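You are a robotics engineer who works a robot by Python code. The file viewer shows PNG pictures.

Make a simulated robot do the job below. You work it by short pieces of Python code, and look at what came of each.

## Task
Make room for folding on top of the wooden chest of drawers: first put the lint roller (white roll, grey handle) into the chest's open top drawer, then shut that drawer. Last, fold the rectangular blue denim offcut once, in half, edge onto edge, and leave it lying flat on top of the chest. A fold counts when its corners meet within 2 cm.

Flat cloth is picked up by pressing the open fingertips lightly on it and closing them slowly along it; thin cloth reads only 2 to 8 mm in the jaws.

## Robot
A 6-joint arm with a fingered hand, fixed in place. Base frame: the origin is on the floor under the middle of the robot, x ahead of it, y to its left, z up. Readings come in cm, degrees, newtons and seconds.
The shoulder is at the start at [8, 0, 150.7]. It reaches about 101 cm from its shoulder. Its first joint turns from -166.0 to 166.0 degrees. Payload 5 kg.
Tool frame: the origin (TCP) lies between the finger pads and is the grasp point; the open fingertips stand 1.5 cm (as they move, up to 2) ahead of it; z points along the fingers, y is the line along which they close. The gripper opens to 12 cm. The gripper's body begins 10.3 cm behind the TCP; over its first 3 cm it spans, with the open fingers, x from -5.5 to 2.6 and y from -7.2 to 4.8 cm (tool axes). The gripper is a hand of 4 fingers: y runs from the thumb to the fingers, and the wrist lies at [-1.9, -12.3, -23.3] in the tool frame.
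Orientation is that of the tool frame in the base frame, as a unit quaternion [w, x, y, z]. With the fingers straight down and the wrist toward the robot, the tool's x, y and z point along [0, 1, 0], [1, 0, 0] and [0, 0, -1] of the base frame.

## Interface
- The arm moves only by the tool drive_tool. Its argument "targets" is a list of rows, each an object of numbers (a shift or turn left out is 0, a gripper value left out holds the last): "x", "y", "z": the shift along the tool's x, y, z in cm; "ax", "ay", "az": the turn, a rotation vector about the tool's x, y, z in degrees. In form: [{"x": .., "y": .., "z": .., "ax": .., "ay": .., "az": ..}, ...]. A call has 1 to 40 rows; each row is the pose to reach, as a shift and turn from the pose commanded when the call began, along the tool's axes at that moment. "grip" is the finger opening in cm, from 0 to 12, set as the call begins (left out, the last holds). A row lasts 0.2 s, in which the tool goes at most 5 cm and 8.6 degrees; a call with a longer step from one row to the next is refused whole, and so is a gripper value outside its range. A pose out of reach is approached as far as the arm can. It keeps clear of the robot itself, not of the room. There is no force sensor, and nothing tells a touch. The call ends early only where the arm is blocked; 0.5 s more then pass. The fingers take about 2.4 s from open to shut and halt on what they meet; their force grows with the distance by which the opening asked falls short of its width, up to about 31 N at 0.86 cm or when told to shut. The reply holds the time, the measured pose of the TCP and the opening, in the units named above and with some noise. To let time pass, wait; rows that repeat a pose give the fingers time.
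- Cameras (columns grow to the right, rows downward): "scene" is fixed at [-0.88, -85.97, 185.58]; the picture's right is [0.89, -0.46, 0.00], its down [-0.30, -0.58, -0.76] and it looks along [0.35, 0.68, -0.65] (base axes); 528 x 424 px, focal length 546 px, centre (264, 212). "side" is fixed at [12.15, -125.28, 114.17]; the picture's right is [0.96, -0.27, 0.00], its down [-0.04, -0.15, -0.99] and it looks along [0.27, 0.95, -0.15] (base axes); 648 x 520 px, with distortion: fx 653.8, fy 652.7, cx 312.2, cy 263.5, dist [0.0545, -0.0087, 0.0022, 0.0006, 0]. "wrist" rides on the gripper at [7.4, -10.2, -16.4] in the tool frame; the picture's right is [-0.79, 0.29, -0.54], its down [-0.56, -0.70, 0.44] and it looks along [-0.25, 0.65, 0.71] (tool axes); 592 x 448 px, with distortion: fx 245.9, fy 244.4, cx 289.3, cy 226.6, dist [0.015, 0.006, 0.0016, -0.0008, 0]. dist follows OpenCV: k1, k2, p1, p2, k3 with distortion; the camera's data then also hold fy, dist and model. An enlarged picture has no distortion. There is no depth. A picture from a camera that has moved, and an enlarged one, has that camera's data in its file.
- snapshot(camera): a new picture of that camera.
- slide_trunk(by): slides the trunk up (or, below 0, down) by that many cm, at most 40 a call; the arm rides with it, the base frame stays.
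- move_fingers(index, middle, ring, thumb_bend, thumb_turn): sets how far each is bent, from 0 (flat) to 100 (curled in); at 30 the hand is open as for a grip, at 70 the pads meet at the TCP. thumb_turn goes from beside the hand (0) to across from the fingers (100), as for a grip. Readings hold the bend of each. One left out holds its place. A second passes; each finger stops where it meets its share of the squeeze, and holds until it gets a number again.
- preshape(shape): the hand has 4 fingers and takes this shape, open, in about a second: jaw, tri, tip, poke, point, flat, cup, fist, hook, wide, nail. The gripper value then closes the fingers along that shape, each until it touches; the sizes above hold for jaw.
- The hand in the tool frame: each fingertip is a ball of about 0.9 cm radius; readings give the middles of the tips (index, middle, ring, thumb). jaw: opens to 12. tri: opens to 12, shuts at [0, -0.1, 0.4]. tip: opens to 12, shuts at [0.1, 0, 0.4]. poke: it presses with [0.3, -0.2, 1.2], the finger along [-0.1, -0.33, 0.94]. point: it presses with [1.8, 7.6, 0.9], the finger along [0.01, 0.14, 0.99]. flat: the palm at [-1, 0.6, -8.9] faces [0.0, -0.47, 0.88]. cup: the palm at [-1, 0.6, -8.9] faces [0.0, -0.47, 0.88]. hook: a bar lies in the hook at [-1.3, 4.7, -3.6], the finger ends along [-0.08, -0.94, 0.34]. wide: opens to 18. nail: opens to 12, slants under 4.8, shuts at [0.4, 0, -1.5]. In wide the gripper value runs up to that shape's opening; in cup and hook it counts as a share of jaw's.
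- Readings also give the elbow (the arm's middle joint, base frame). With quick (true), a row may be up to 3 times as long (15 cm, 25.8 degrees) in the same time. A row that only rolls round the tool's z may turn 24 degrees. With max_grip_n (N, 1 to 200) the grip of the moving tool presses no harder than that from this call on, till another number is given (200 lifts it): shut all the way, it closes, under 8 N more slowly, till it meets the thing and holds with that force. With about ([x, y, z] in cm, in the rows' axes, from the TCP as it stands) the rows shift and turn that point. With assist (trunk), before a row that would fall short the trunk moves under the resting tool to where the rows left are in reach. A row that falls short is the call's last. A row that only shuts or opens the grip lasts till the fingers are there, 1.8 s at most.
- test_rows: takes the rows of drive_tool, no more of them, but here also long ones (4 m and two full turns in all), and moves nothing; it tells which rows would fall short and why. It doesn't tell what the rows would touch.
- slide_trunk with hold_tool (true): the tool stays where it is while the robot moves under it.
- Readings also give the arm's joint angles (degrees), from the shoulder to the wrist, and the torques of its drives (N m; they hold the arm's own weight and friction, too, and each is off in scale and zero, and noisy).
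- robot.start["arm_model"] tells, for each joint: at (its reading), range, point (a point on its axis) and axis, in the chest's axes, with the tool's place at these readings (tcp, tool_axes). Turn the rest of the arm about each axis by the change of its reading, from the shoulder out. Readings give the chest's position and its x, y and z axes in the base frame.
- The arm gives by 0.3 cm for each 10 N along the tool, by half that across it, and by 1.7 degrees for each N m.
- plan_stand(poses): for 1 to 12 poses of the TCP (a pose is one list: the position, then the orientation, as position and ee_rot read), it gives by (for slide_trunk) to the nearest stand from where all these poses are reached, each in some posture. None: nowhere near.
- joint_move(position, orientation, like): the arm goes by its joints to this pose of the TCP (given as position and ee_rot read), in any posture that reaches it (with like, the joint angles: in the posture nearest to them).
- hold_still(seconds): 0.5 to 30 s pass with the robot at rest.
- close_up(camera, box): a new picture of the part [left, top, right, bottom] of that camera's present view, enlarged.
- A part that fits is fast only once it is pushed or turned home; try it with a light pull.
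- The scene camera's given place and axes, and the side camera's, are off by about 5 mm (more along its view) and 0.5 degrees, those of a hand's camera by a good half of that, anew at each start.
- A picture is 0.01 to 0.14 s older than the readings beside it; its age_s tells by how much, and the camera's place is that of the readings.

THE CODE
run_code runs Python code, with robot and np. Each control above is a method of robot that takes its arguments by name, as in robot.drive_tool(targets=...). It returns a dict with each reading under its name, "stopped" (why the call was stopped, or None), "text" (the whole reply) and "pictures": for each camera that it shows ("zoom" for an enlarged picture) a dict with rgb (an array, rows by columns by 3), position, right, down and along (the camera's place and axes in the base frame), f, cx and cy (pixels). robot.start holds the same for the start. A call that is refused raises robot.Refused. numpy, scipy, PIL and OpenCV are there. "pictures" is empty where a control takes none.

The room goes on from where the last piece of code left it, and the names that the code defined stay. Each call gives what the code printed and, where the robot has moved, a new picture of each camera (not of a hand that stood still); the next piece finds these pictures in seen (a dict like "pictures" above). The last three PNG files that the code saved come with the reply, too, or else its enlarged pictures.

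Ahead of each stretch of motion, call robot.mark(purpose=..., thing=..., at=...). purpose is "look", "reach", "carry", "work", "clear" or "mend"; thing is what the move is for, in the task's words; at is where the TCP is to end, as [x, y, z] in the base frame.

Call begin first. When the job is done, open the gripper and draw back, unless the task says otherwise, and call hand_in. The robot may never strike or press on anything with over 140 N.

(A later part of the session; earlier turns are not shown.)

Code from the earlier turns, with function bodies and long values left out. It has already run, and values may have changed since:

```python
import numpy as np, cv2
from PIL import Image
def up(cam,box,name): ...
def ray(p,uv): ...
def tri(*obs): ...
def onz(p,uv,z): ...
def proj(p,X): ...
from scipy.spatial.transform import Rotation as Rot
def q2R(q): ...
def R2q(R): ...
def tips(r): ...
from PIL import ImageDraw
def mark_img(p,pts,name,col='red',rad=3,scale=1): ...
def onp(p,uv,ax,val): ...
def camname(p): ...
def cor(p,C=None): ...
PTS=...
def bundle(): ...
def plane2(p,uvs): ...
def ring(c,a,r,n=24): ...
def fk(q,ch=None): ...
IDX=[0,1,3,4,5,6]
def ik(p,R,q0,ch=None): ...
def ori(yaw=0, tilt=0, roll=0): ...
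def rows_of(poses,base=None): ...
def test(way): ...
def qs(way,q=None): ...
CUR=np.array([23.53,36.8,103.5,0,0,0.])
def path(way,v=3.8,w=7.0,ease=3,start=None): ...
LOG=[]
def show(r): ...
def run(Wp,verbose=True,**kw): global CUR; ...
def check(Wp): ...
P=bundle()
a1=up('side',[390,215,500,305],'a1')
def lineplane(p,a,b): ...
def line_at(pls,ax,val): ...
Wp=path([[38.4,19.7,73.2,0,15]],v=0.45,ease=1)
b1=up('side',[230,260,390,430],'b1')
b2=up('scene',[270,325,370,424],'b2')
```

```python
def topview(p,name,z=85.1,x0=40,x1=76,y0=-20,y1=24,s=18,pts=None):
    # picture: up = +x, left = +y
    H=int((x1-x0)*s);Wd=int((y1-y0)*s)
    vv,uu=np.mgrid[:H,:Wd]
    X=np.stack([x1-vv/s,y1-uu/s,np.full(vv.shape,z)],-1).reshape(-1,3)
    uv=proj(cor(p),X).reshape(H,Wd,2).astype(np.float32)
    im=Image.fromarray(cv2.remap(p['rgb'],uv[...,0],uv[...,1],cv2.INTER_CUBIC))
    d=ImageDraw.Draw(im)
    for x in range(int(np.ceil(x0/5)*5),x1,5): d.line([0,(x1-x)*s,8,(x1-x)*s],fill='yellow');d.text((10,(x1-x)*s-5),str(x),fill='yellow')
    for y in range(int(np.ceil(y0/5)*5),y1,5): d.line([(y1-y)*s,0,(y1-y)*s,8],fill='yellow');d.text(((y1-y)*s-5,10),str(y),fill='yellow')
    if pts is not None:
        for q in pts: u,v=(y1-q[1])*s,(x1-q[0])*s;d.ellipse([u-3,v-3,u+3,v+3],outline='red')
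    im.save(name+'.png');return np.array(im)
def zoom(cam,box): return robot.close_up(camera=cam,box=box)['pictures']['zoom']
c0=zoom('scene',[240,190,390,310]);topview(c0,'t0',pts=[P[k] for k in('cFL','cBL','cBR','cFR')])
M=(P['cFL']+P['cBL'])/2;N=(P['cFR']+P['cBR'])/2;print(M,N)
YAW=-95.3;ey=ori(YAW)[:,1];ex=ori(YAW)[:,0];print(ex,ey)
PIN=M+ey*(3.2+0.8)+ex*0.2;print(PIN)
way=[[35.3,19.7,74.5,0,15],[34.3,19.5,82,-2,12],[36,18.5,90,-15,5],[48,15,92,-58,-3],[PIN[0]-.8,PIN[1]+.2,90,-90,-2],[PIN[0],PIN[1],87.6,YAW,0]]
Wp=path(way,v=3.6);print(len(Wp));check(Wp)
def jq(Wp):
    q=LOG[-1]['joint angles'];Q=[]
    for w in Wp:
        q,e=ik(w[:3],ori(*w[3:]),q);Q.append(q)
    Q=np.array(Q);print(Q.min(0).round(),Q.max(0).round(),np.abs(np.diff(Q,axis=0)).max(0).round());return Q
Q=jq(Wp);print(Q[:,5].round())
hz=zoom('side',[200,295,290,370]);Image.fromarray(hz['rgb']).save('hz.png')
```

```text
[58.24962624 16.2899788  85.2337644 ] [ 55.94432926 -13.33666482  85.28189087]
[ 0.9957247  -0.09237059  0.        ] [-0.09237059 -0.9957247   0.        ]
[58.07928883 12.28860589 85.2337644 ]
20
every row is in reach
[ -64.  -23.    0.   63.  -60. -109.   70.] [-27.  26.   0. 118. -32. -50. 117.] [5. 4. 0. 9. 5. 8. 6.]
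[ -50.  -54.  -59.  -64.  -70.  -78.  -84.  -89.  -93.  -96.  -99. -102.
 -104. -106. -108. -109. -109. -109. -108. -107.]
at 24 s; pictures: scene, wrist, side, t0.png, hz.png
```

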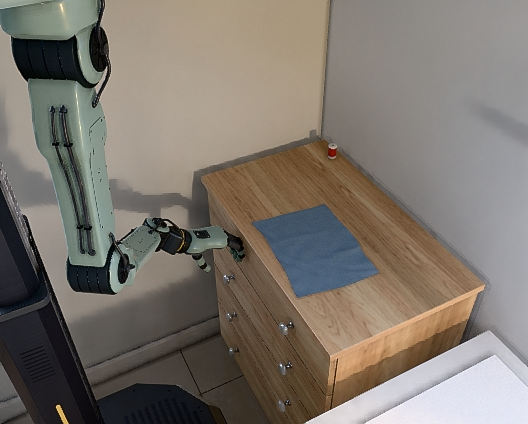

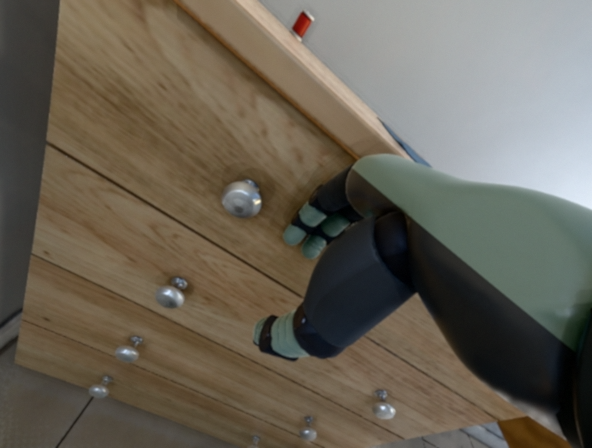

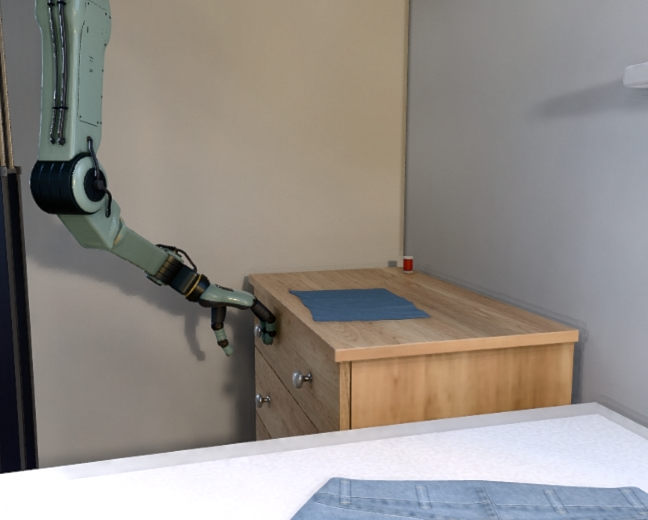

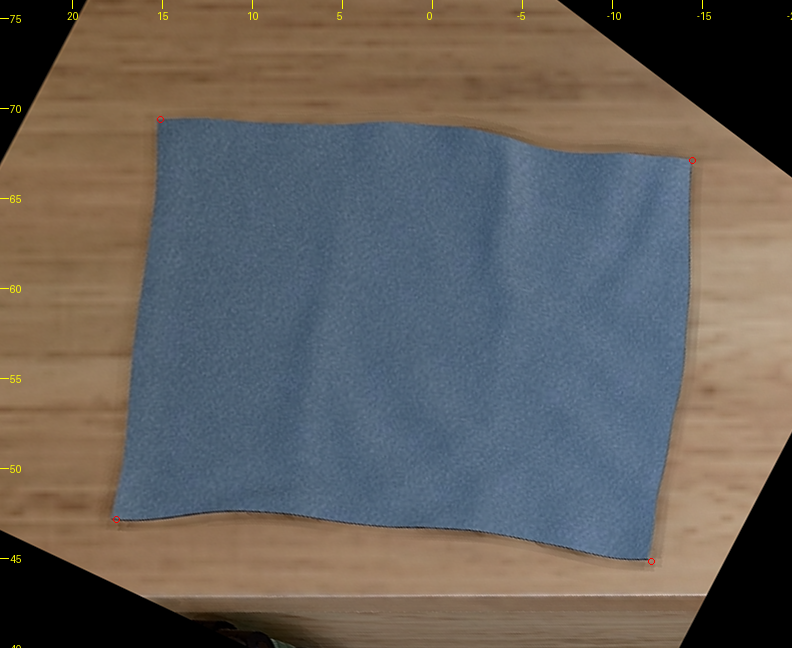

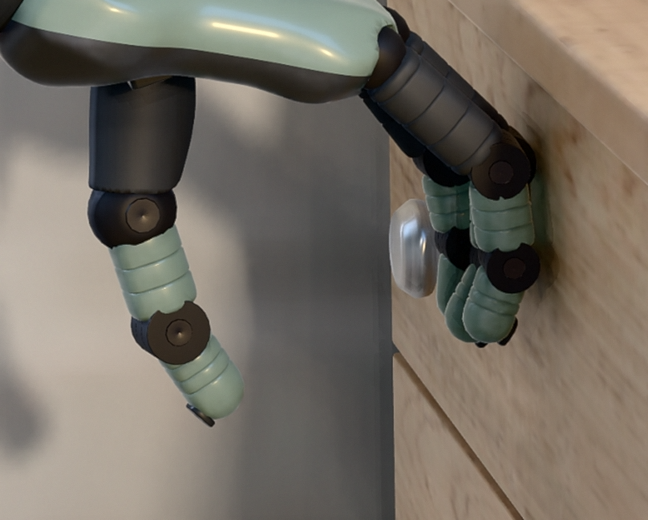

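```python
robot.mark(purpose='reach',thing='blue denim offcut',at=[float(PIN[0]),float(PIN[1]),86.3])
r=run(Wp,grip=4.6)
T3=tips(r);print(T3)
d1=zoom('side',[300,255,390,325]);d2=zoom('scene',[255,175,335,240])
mark_img(cor(d1),T3,'d1');mark_img(cor(d2),T3,'d2')
W3=seen['wrist'];mark_img(cor(W3),np.vstack([T3,P['cBL'],P['cBR'],P['cFL'],M]),'d3',scale=2)
```

```text
clock 29.0
stopped None
position [58.03, 12.41, 87.55]
ee_rot [0.001, 0.999, -0.048, -0.001]
width 4.48
bend [55.0, 55.0, 55.0, 56.0, 100.0]
fingertips [[0.72, 3.07, 0.53], [-1.38, 3.26, 0.53], [-3.63, 3.19, 0.02], [0.03, -3.44, 0.31]]
joint angles [-26.7, 26.1, 0.0, 61.9, -32.3, -107.2, 117.7]
joint torques [0.51, 19.33, 0.54, 9.04, -1.16, -0.32, 0.16]
chest position [0.08, 0.06, 150.7]
cmd [ 58.08  12.29  87.6  -95.3   -0.     0.  ] err [-0.05  0.12 -0.05] [-0.11  0.12 -0.2 ]
[[58.45124356  9.28410948 87.02505971]
 [56.3427058   9.2963259  87.02945042]
 [54.11085381  9.58269529 87.54358003]
 [58.38901443 15.83068073 87.23274305]]
at 29 s; pictures: scene, wrist, side, d1.png, d2.png, d3.png
```

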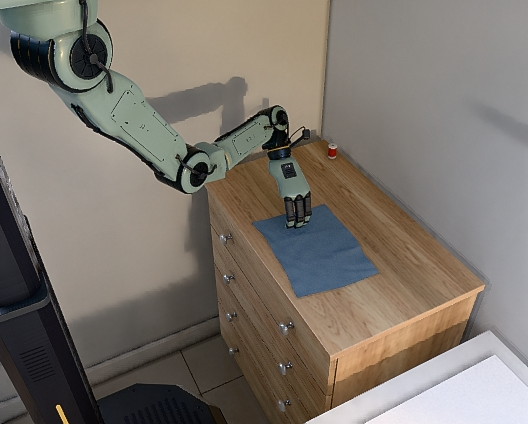

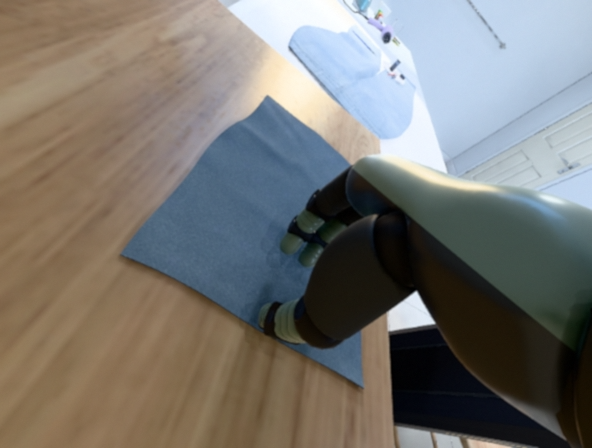

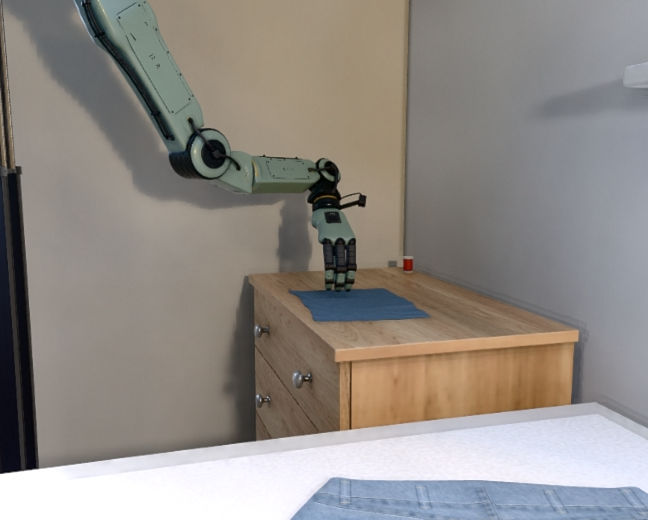

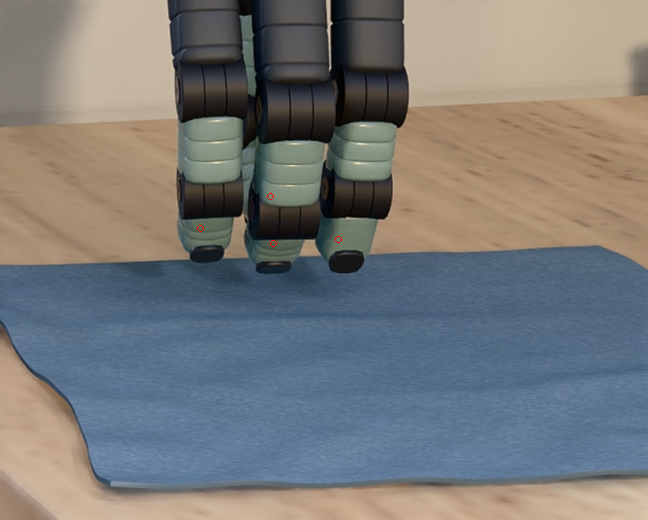

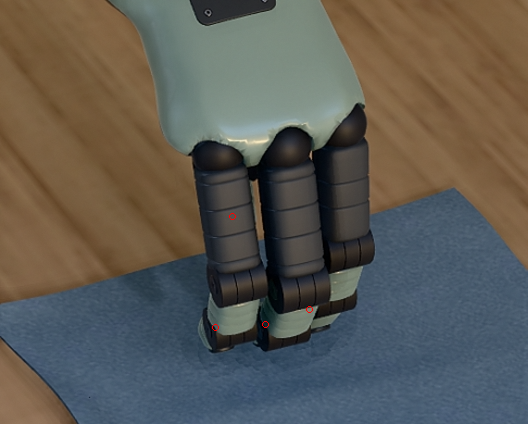

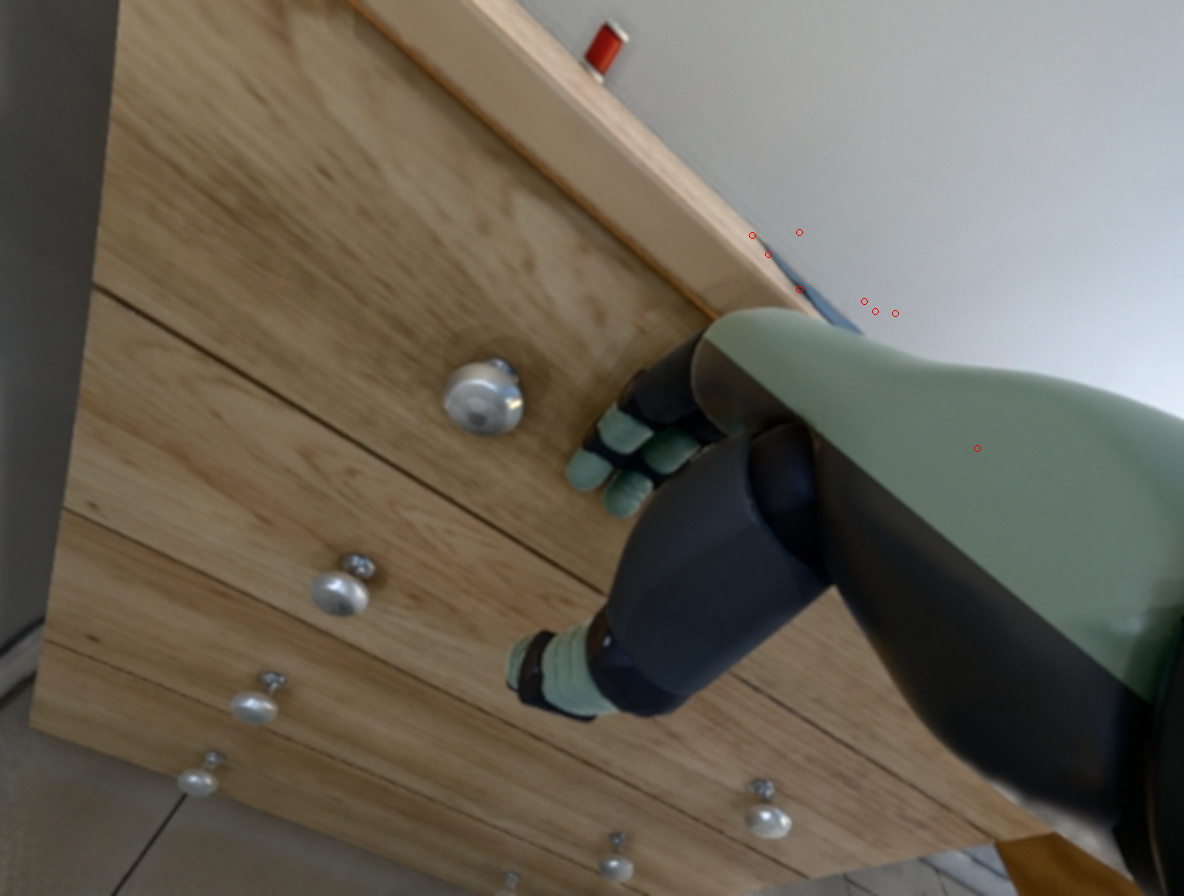

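```python
W3=seen['wrist']
wz=zoom('wrist',[100,200,380,410])
Image.fromarray(wz['rgb']).save('wz_raw.png')
low=T3.copy();low[:,2]=85.1
mark_img(cor(wz),np.vstack([T3,low,P['cBL'],P['cBR'],P['cFL'],M]),'d3',scale=2)
for nm,uv in(('cBL',(121,255)),('cFL',(363,389)),('cBR',(267,95))):
    print(nm,tri(*[(cor(p),u) for p,u in PTS[nm]+[(W3,uv)]]),onz(cor(W3),uv,P[nm][2]),P[nm].round(2))
topview(W3,'t1',pts=np.vstack([T3,M]))
```

```text
cBL (array([69.47, 15.29, 85.02]), array([0.07, 0.07, 0.05])) [69.5  15.35 85.13] [69.35 15.07 85.13]
cFL (array([47.19, 17.62, 85.28]), array([0.03, 0.03, 0.02])) [47.26 17.65 85.34] [47.15 17.51 85.34]
cBR (array([ 67.2 , -14.35,  85.04]), array([0.1 , 0.05, 0.08])) [ 67.28 -14.23  85.12] [ 67.1  -14.47  85.12]
at 29 s; pictures: wz_raw.png, d3.png, t1.png
```

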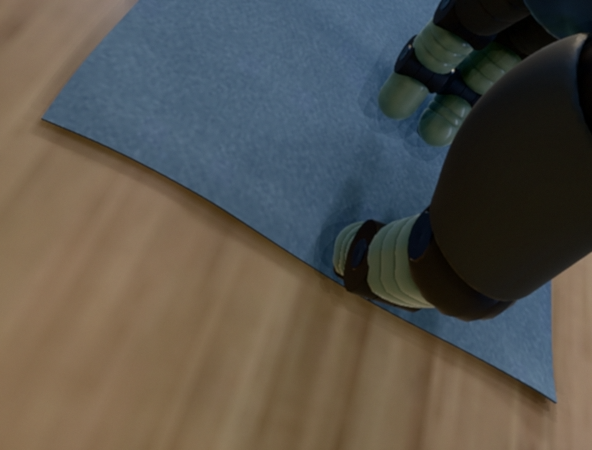

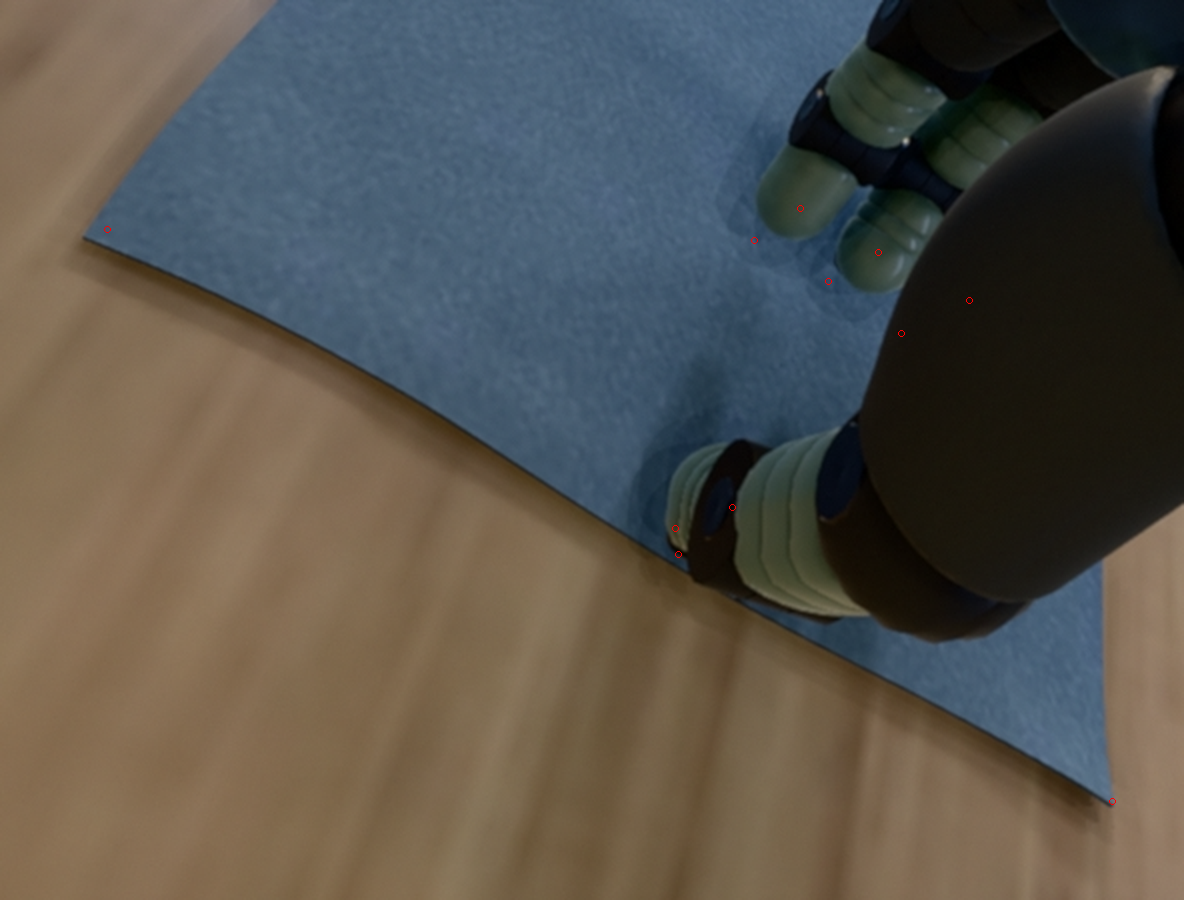

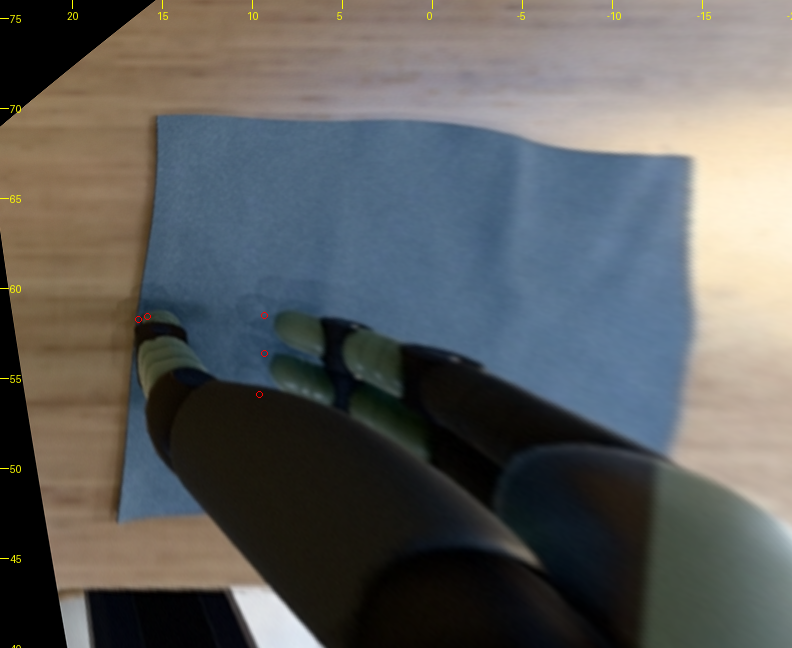

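```python
r=run(path([[58.2,12.3,86.28,YAW,1.0]],v=0.5,ease=1))
print(tips(r))
for i in range(3):
    s=robot.snapshot(camera='side');print(s.get('joint torques'),s.get('position'))
d1=zoom('side',[300,255,390,325]);Image.fromarray(d1['rgb']).save('d1.png')
wz=zoom('wrist',[200,200,380,380]);Image.fromarray(wz['rgb']).save('wz.png')
```

```text
clock 30.1
stopped None
position [58.31, 12.35, 86.56]
ee_rot [0.004, 0.999, -0.048, 0.002]
width 4.49
bend [55.0, 55.0, 55.0, 55.0, 100.0]
fingertips [[0.72, 3.07, 0.53], [-1.38, 3.26, 0.53], [-3.63, 3.19, 0.02], [-0.09, -3.3, 0.36]]
joint angles [-26.8, 26.9, 0.0, 58.7, -32.3, -105.1, 119.2]
joint torques [1.04, 16.94, 0.6, 7.71, -0.71, -0.03, 0.17]
chest position [-0.08, 0.01, 150.74]
cmd [ 58.2   12.3   86.28 -95.3    1.     0.  ] err [0.11 0.05 0.28] [ 0.53 -0.3  -0.2 ]
[[58.73421257  9.22088713 86.05711199]
 [56.62568414  9.23306782 86.0493985 ]
 [54.39093747  9.52259352 86.54898048]
 [58.53814836 15.64037481 86.17388869]]
None None
None None
None None
at 30 s; pictures: scene, wrist, side, d1.png, wz.png
```

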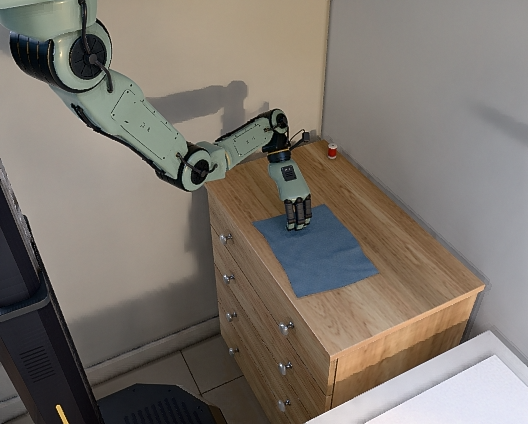

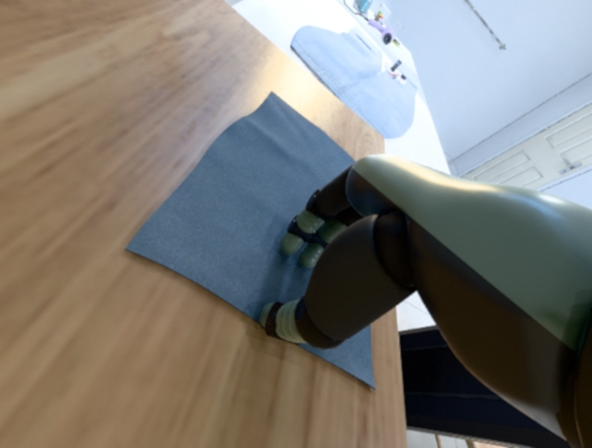

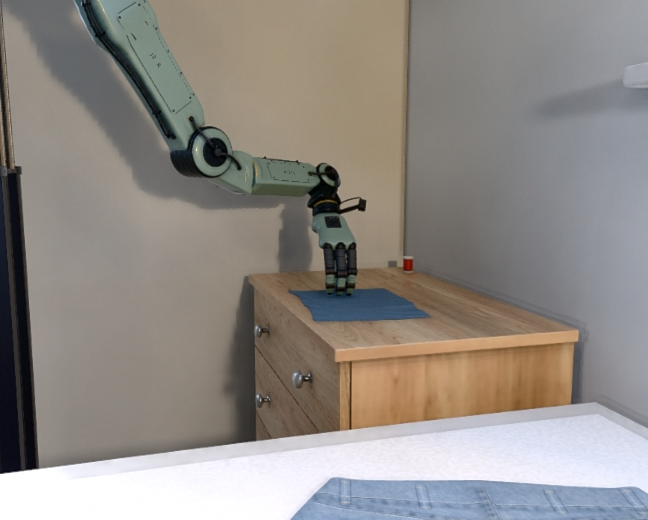

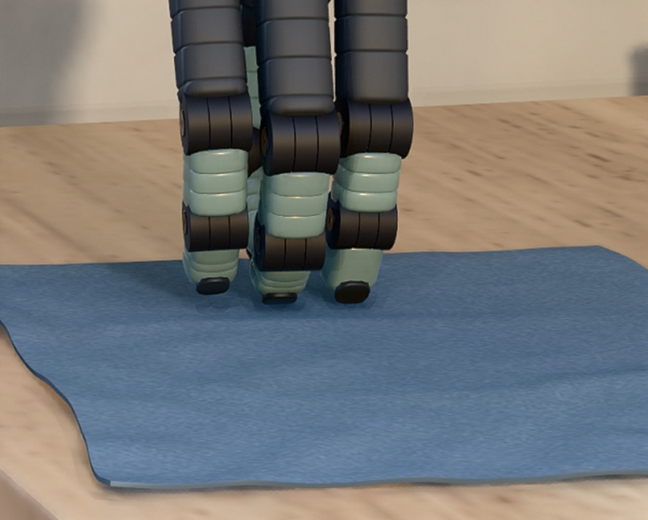

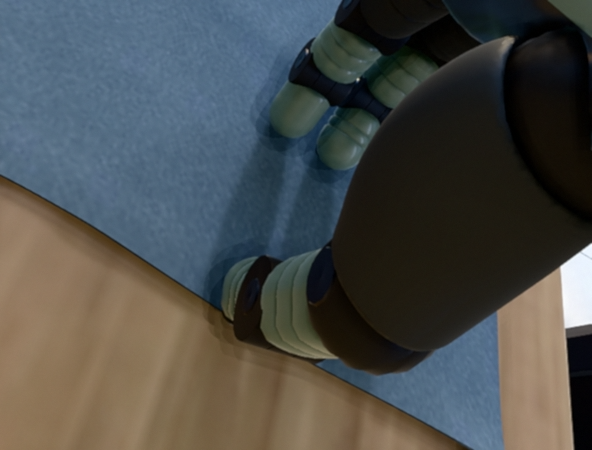

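```python
robot.mark(purpose='work',thing='blue denim offcut',at=[58.2,12.3,86.3])
r=run([CUR],grip=0,max_grip_n=7.5)
def views(sb=[285,250,435,335],cb=[240,180,390,310],wb=[100,130,400,410]):
    out=[]
    for cam,b,n in(('side',sb,'v1'),('scene',cb,'v2'),('wrist',wb,'v3')):
        p=zoom(cam,b);Image.fromarray(p['rgb']).save(n+'.png');out.append(p)
    return out
V=views()
```

```text
clock 30.8
stopped None
position [58.23, 12.45, 86.73]
ee_rot [0.004, 0.999, -0.048, 0.003]
width 3.17
bend [60.0, 60.0, 60.0, 58.0, 100.0]
fingertips [[0.91, 2.34, 0.44], [-1.36, 2.35, 0.48], [-3.56, 2.43, -0.05], [-0.1, -2.83, 0.37]]
joint angles [-26.9, 27.0, 0.0, 58.6, -32.3, -105.2, 119.2]
joint torques [1.42, 16.19, 0.44, 6.77, -0.95, -0.34, 0.2]
chest position [-0.07, 0.04, 150.73]
cmd [ 58.2   12.3   86.28 -95.3    1.     0.  ] err [0.03 0.15 0.45] [ 0.52 -0.42 -0.2 ]
at 32 s; pictures: scene, wrist, side, v1.png, v2.png, v3.png
```

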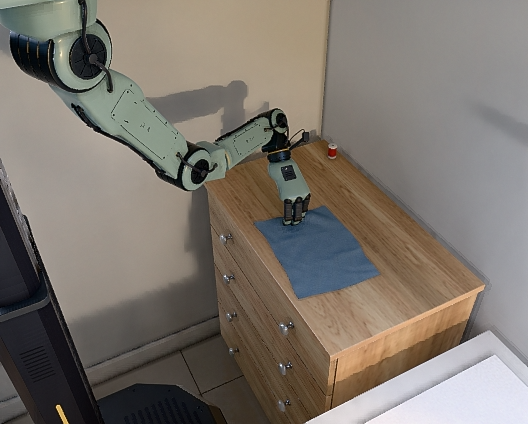

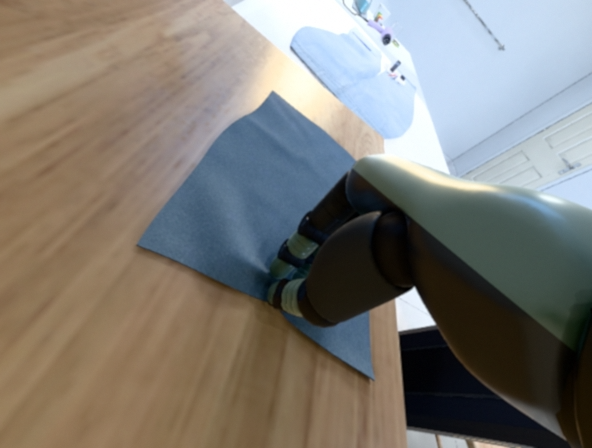

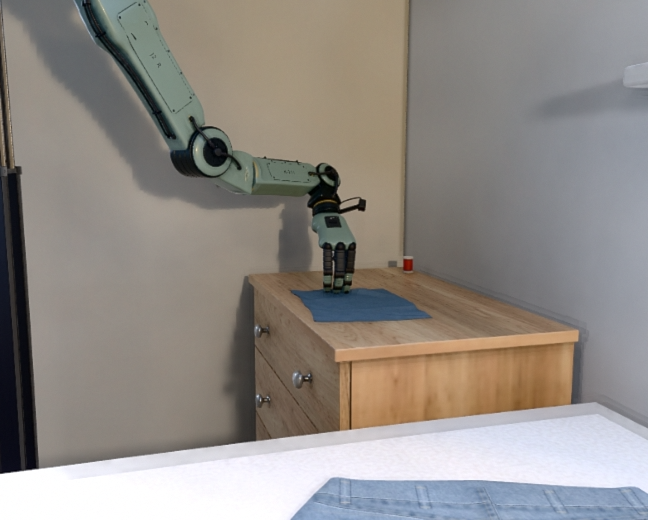

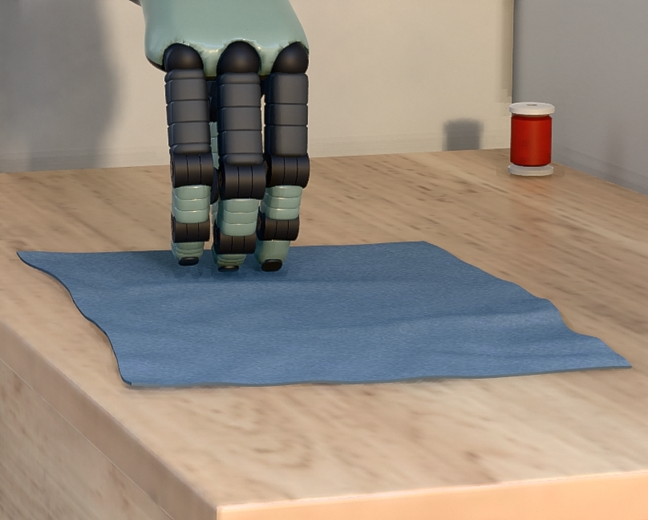

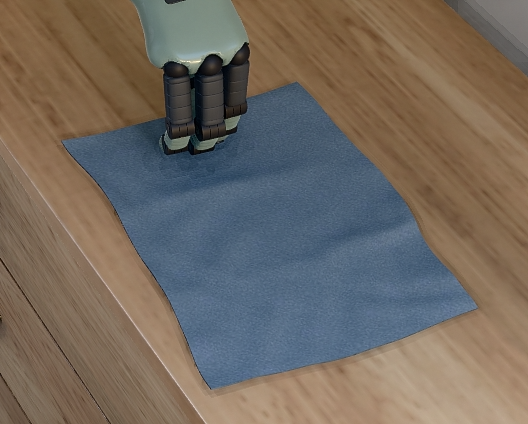

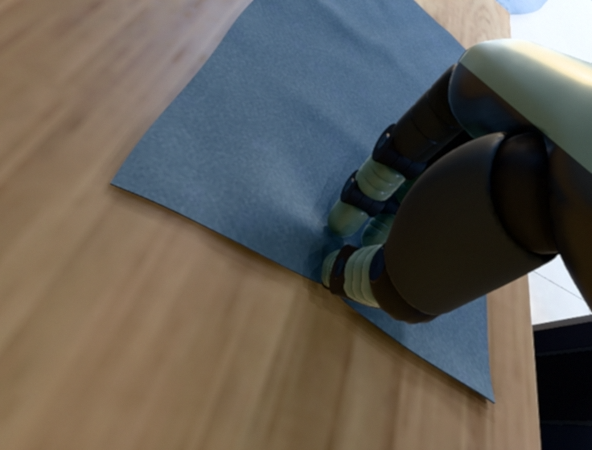

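```python
r=run([CUR],grip=0,max_grip_n=25)
V=views(sb=[310,265,370,313],cb=[270,195,330,243],wb=[220,235,340,326])
```

```text
clock 32.9
stopped None
position [58.3, 12.51, 86.59]
ee_rot [0.008, 0.999, -0.047, 0.002]
width 0.01
bend [71.0, 71.0, 71.0, 70.0, 100.0]
fingertips [[0.75, 0.04, 0.38], [-1.55, 0.21, 0.51], [-3.56, 0.14, 0.07], [-0.59, -0.18, 0.13]]
joint angles [-27.0, 27.1, 0.0, 58.2, -32.6, -105.2, 119.4]
joint torques [0.52, 16.55, 0.42, 6.86, -0.62, -0.43, 0.11]
chest position [-0.05, 0.03, 150.73]
cmd [ 58.2   12.3   86.28 -95.3    1.     0.  ] err [0.1  0.21 0.31] [ 0.07 -0.28 -0.08]
at 33 s; pictures: scene, wrist, side, v1.png, v2.png, v3.png
```

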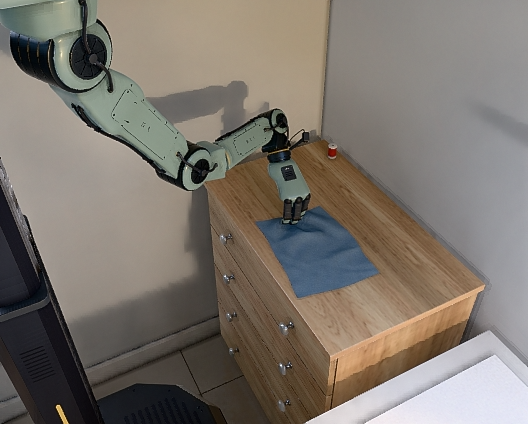

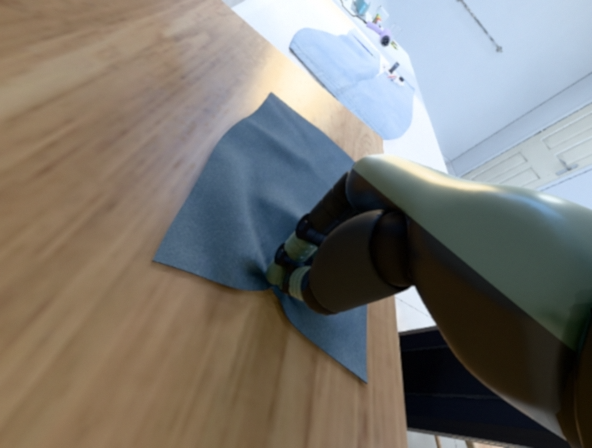

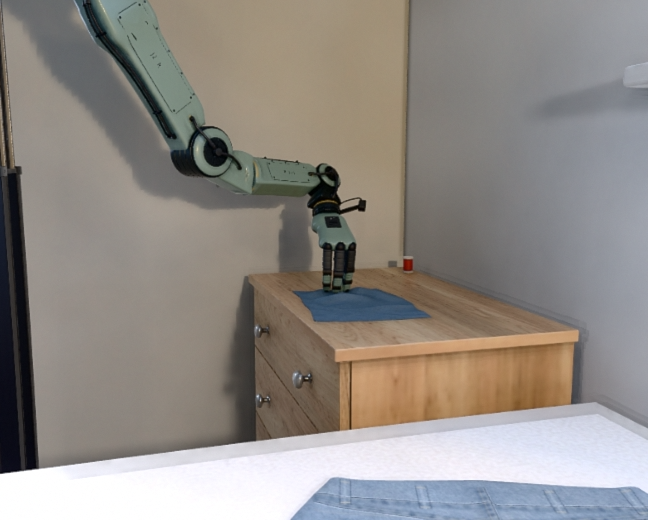

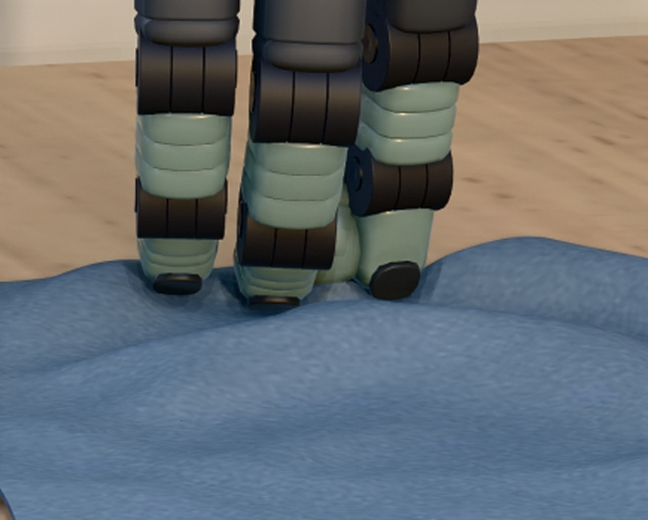

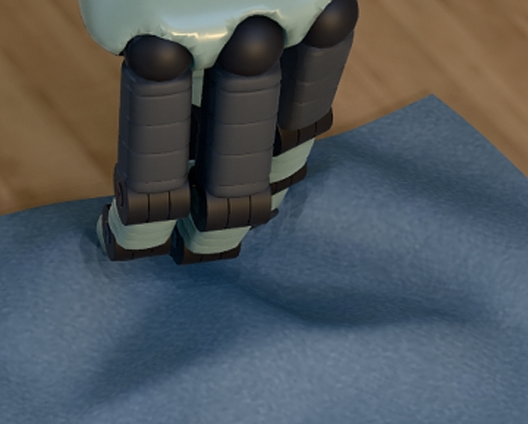

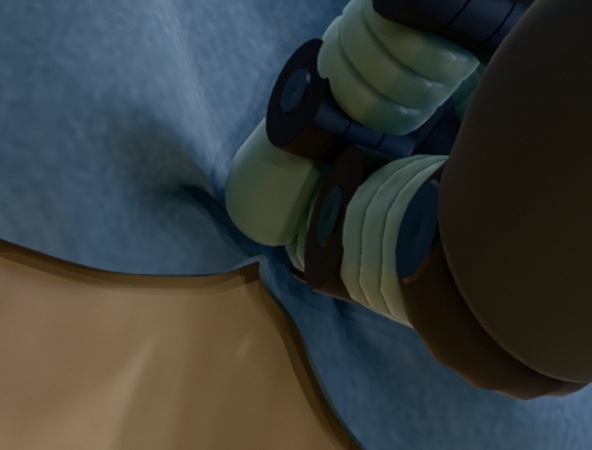

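```python
robot.mark(purpose='work',thing='blue denim offcut',at=[58.1,11.3,89.5])
r=run(path([[58.1,11.4,89.5,YAW,-1.0]],v=0.9,ease=2))
V=views()
```

```text
clock 34.7
stopped None
position [58.0, 11.4, 89.58]
ee_rot [-0.008, 0.999, -0.047, -0.002]
width 0.01
bend [71.0, 70.0, 71.0, 70.0, 100.0]
fingertips [[0.8, 0.17, 0.42], [-1.49, 0.55, 0.52], [-3.63, 0.58, 0.06], [-0.47, 0.02, 0.15]]
joint angles [-25.4, 24.5, 0.0, 68.2, -32.5, -110.0, 114.1]
joint torques [0.13, 19.14, 0.65, 9.18, -1.18, -0.27, 0.15]
chest position [-0.06, -0.02, 150.77]
cmd [ 58.1  11.4  89.5 -95.3  -1.    0. ] err [-0.1   0.    0.08] [-0.07  0.28 -0.08]
at 36 s; pictures: scene, wrist, side, v1.png, v2.png, v3.png
```

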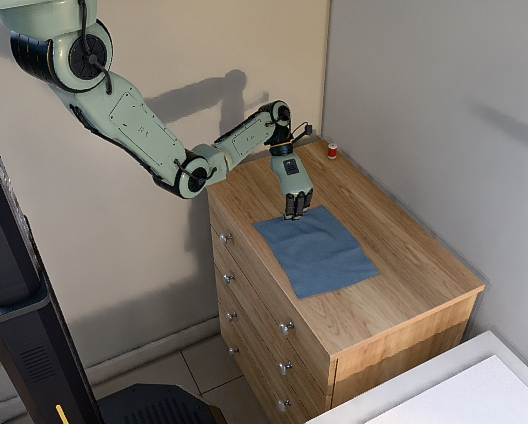

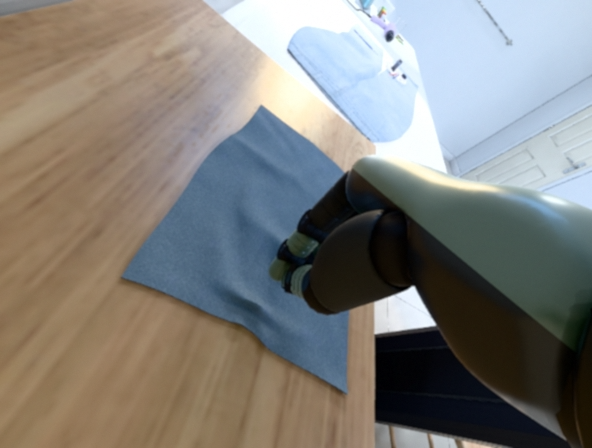

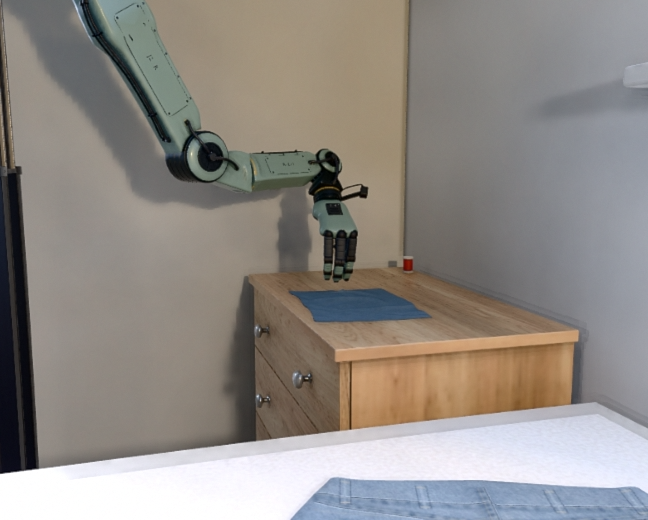

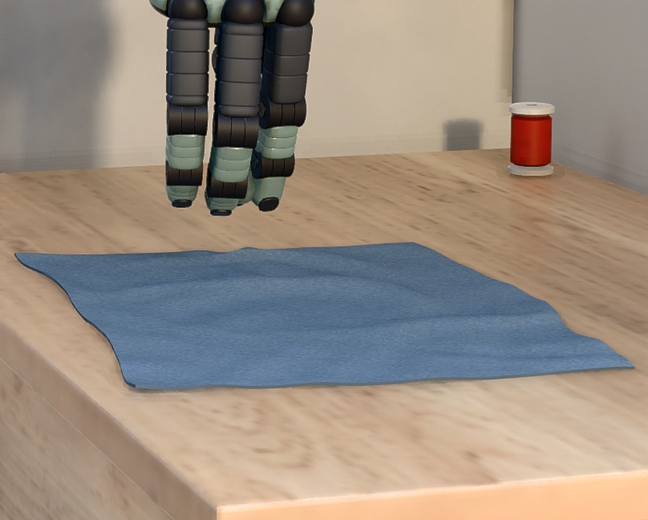

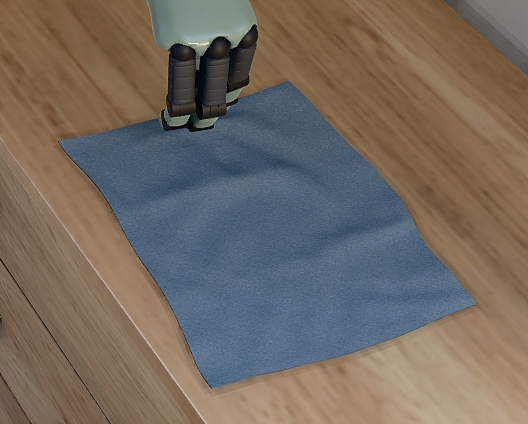

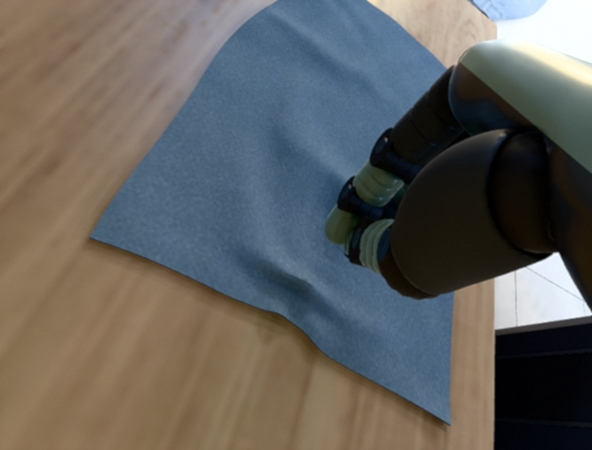

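```python
W4=seen['wrist']
topview(W4,'t1',pts=np.vstack([tips(r)]));topview(V[1],'t0',pts=[P[k] for k in('cFL','cBL','cBR','cFR')])
def jac(q):
    p,R,_=fk(q);J=[]
    for i in IDX:
        d=np.array(q,float);d[i]+=0.01;p2,R2,_=fk(d)
        J.append(np.r_[(p2-p)/100,Rot.from_matrix(R2@R.T).as_rotvec()]/np.radians(0.01))
    return np.array(J)
free=np.array(LOG[-5]['joint torques'])[IDX];print(free,LOG[-1]['joint torques'])
for rr in LOG[-4:-1]:
    J=jac(rr['joint angles']);dt=np.array(rr['joint torques'])[IDX]-free
    sg=np.array([.35,.5,.35,.1,.1,.04])
    F=np.linalg.lstsq(J[:,:3]/sg[:,None],-dt/sg,rcond=None)[0]
    print(rr['width'],'F on hand',F.round(1),'res',(J[:,:3]@F+dt).round(2))
wz=zoom('wrist',[200,240,330,370]);Image.fromarray(wz['rgb']).save('wz.png')
```

```text
[ 0.51 19.33  9.04 -1.16 -0.32  0.16] [0.13, 19.14, 0.65, 9.18, -1.18, -0.27, 0.15]
4.49 F on hand [-0.6  0.6  5.1] res [ 0.13  0.04  0.07  0.05 -0.03  0.04]
3.17 F on hand [0.1 2.2 5.4] res [-0.19  0.28 -0.4   0.02 -0.04  0.06]
0.01 F on hand [1.  0.6 4.7] res [-0.18  0.37 -0.48  0.   -0.02  0.04]
at 38 s; pictures: t1.png, t0.png, wz.png
```

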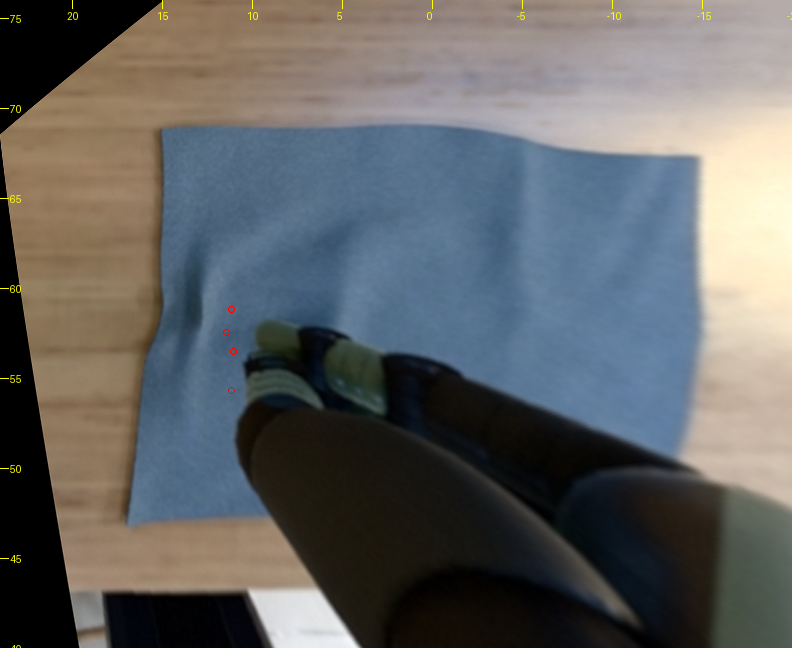

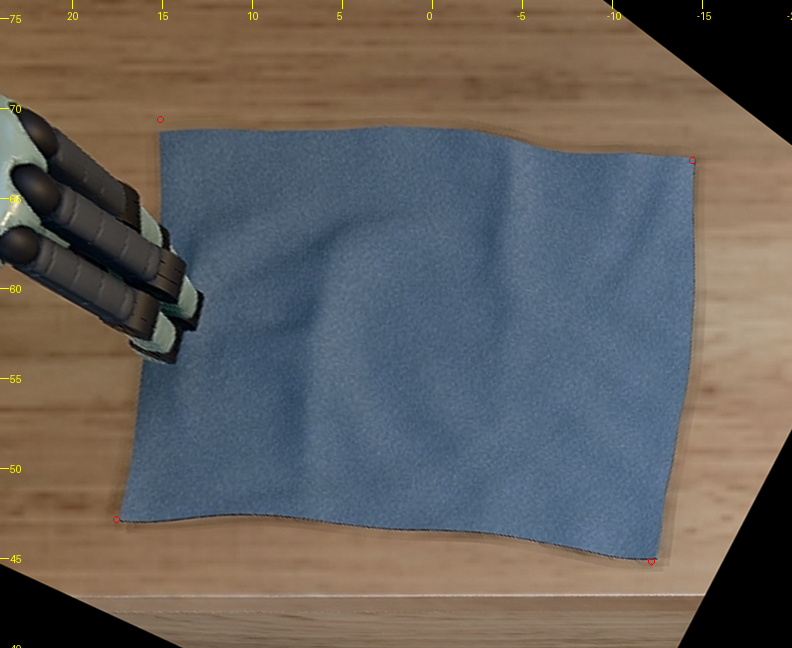

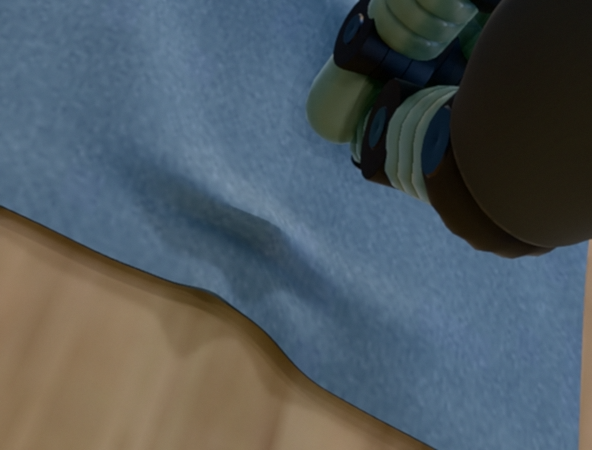

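```python
print('hover',[onp(cor(d1),uv,1,y) for uv,y in(((346,273),9.1),((273,273),9.0),((207,262),9.3))])
print('touch',[onp(cor(d1),uv,1,y) for uv,y in(((352,303),9.1),((279,304),9.0),((212,295),9.3))])
rg=LOG[2];Tg=tips(rg);print(Tg)
def crop(p,c,h,s):
    im=Image.fromarray(p['rgb']).crop((int(c[0]-h),int(c[1]-h),int(c[0]+h),int(c[1]+h))).resize((2*h*s,2*h*s),Image.BICUBIC);return im
im=Image.new('RGB',(1200,600));im.paste(crop(a1,(240,385),50,6),(0,0));im.paste(crop(a1,(440,360),50,6),(600,0));im.save('k1.png')
im=Image.new('RGB',(1200,600));im.paste(crop(hz,(210,385),50,6),(0,0));im.paste(crop(hz,(485,310),50,6),(600,0));im.save('k2.png')
print(proj(cor(a1),Tg),a1['f'],hz['f'])
cz=zoom('side',[315,255,360,291]);mark_img(cor(cz),tips(r),'k3')
```

```text
hover [array([58.63,  9.1 , 86.01]), array([56.25,  9.  , 86.16]), array([54.24,  9.3 , 86.56])]
touch [array([58.83,  9.1 , 85.06]), array([56.44,  9.  , 85.19]), array([54.4 ,  9.3 , 85.53])]
[[85.64813329  8.79293307 87.92665274]
 [84.94913461  6.76144337 87.98004222]
 [84.26075814  4.65610496 88.33315413]
 [79.0649558   9.71613918 86.84500372]]
[[409.4296327  360.78015629]
 [418.65134535 368.86343315]
 [429.57268855 369.89505424]
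 [248.306172   391.95931127]] 3773.5 4531.5
at 38 s; pictures: k1.png, k2.png, k3.png
```

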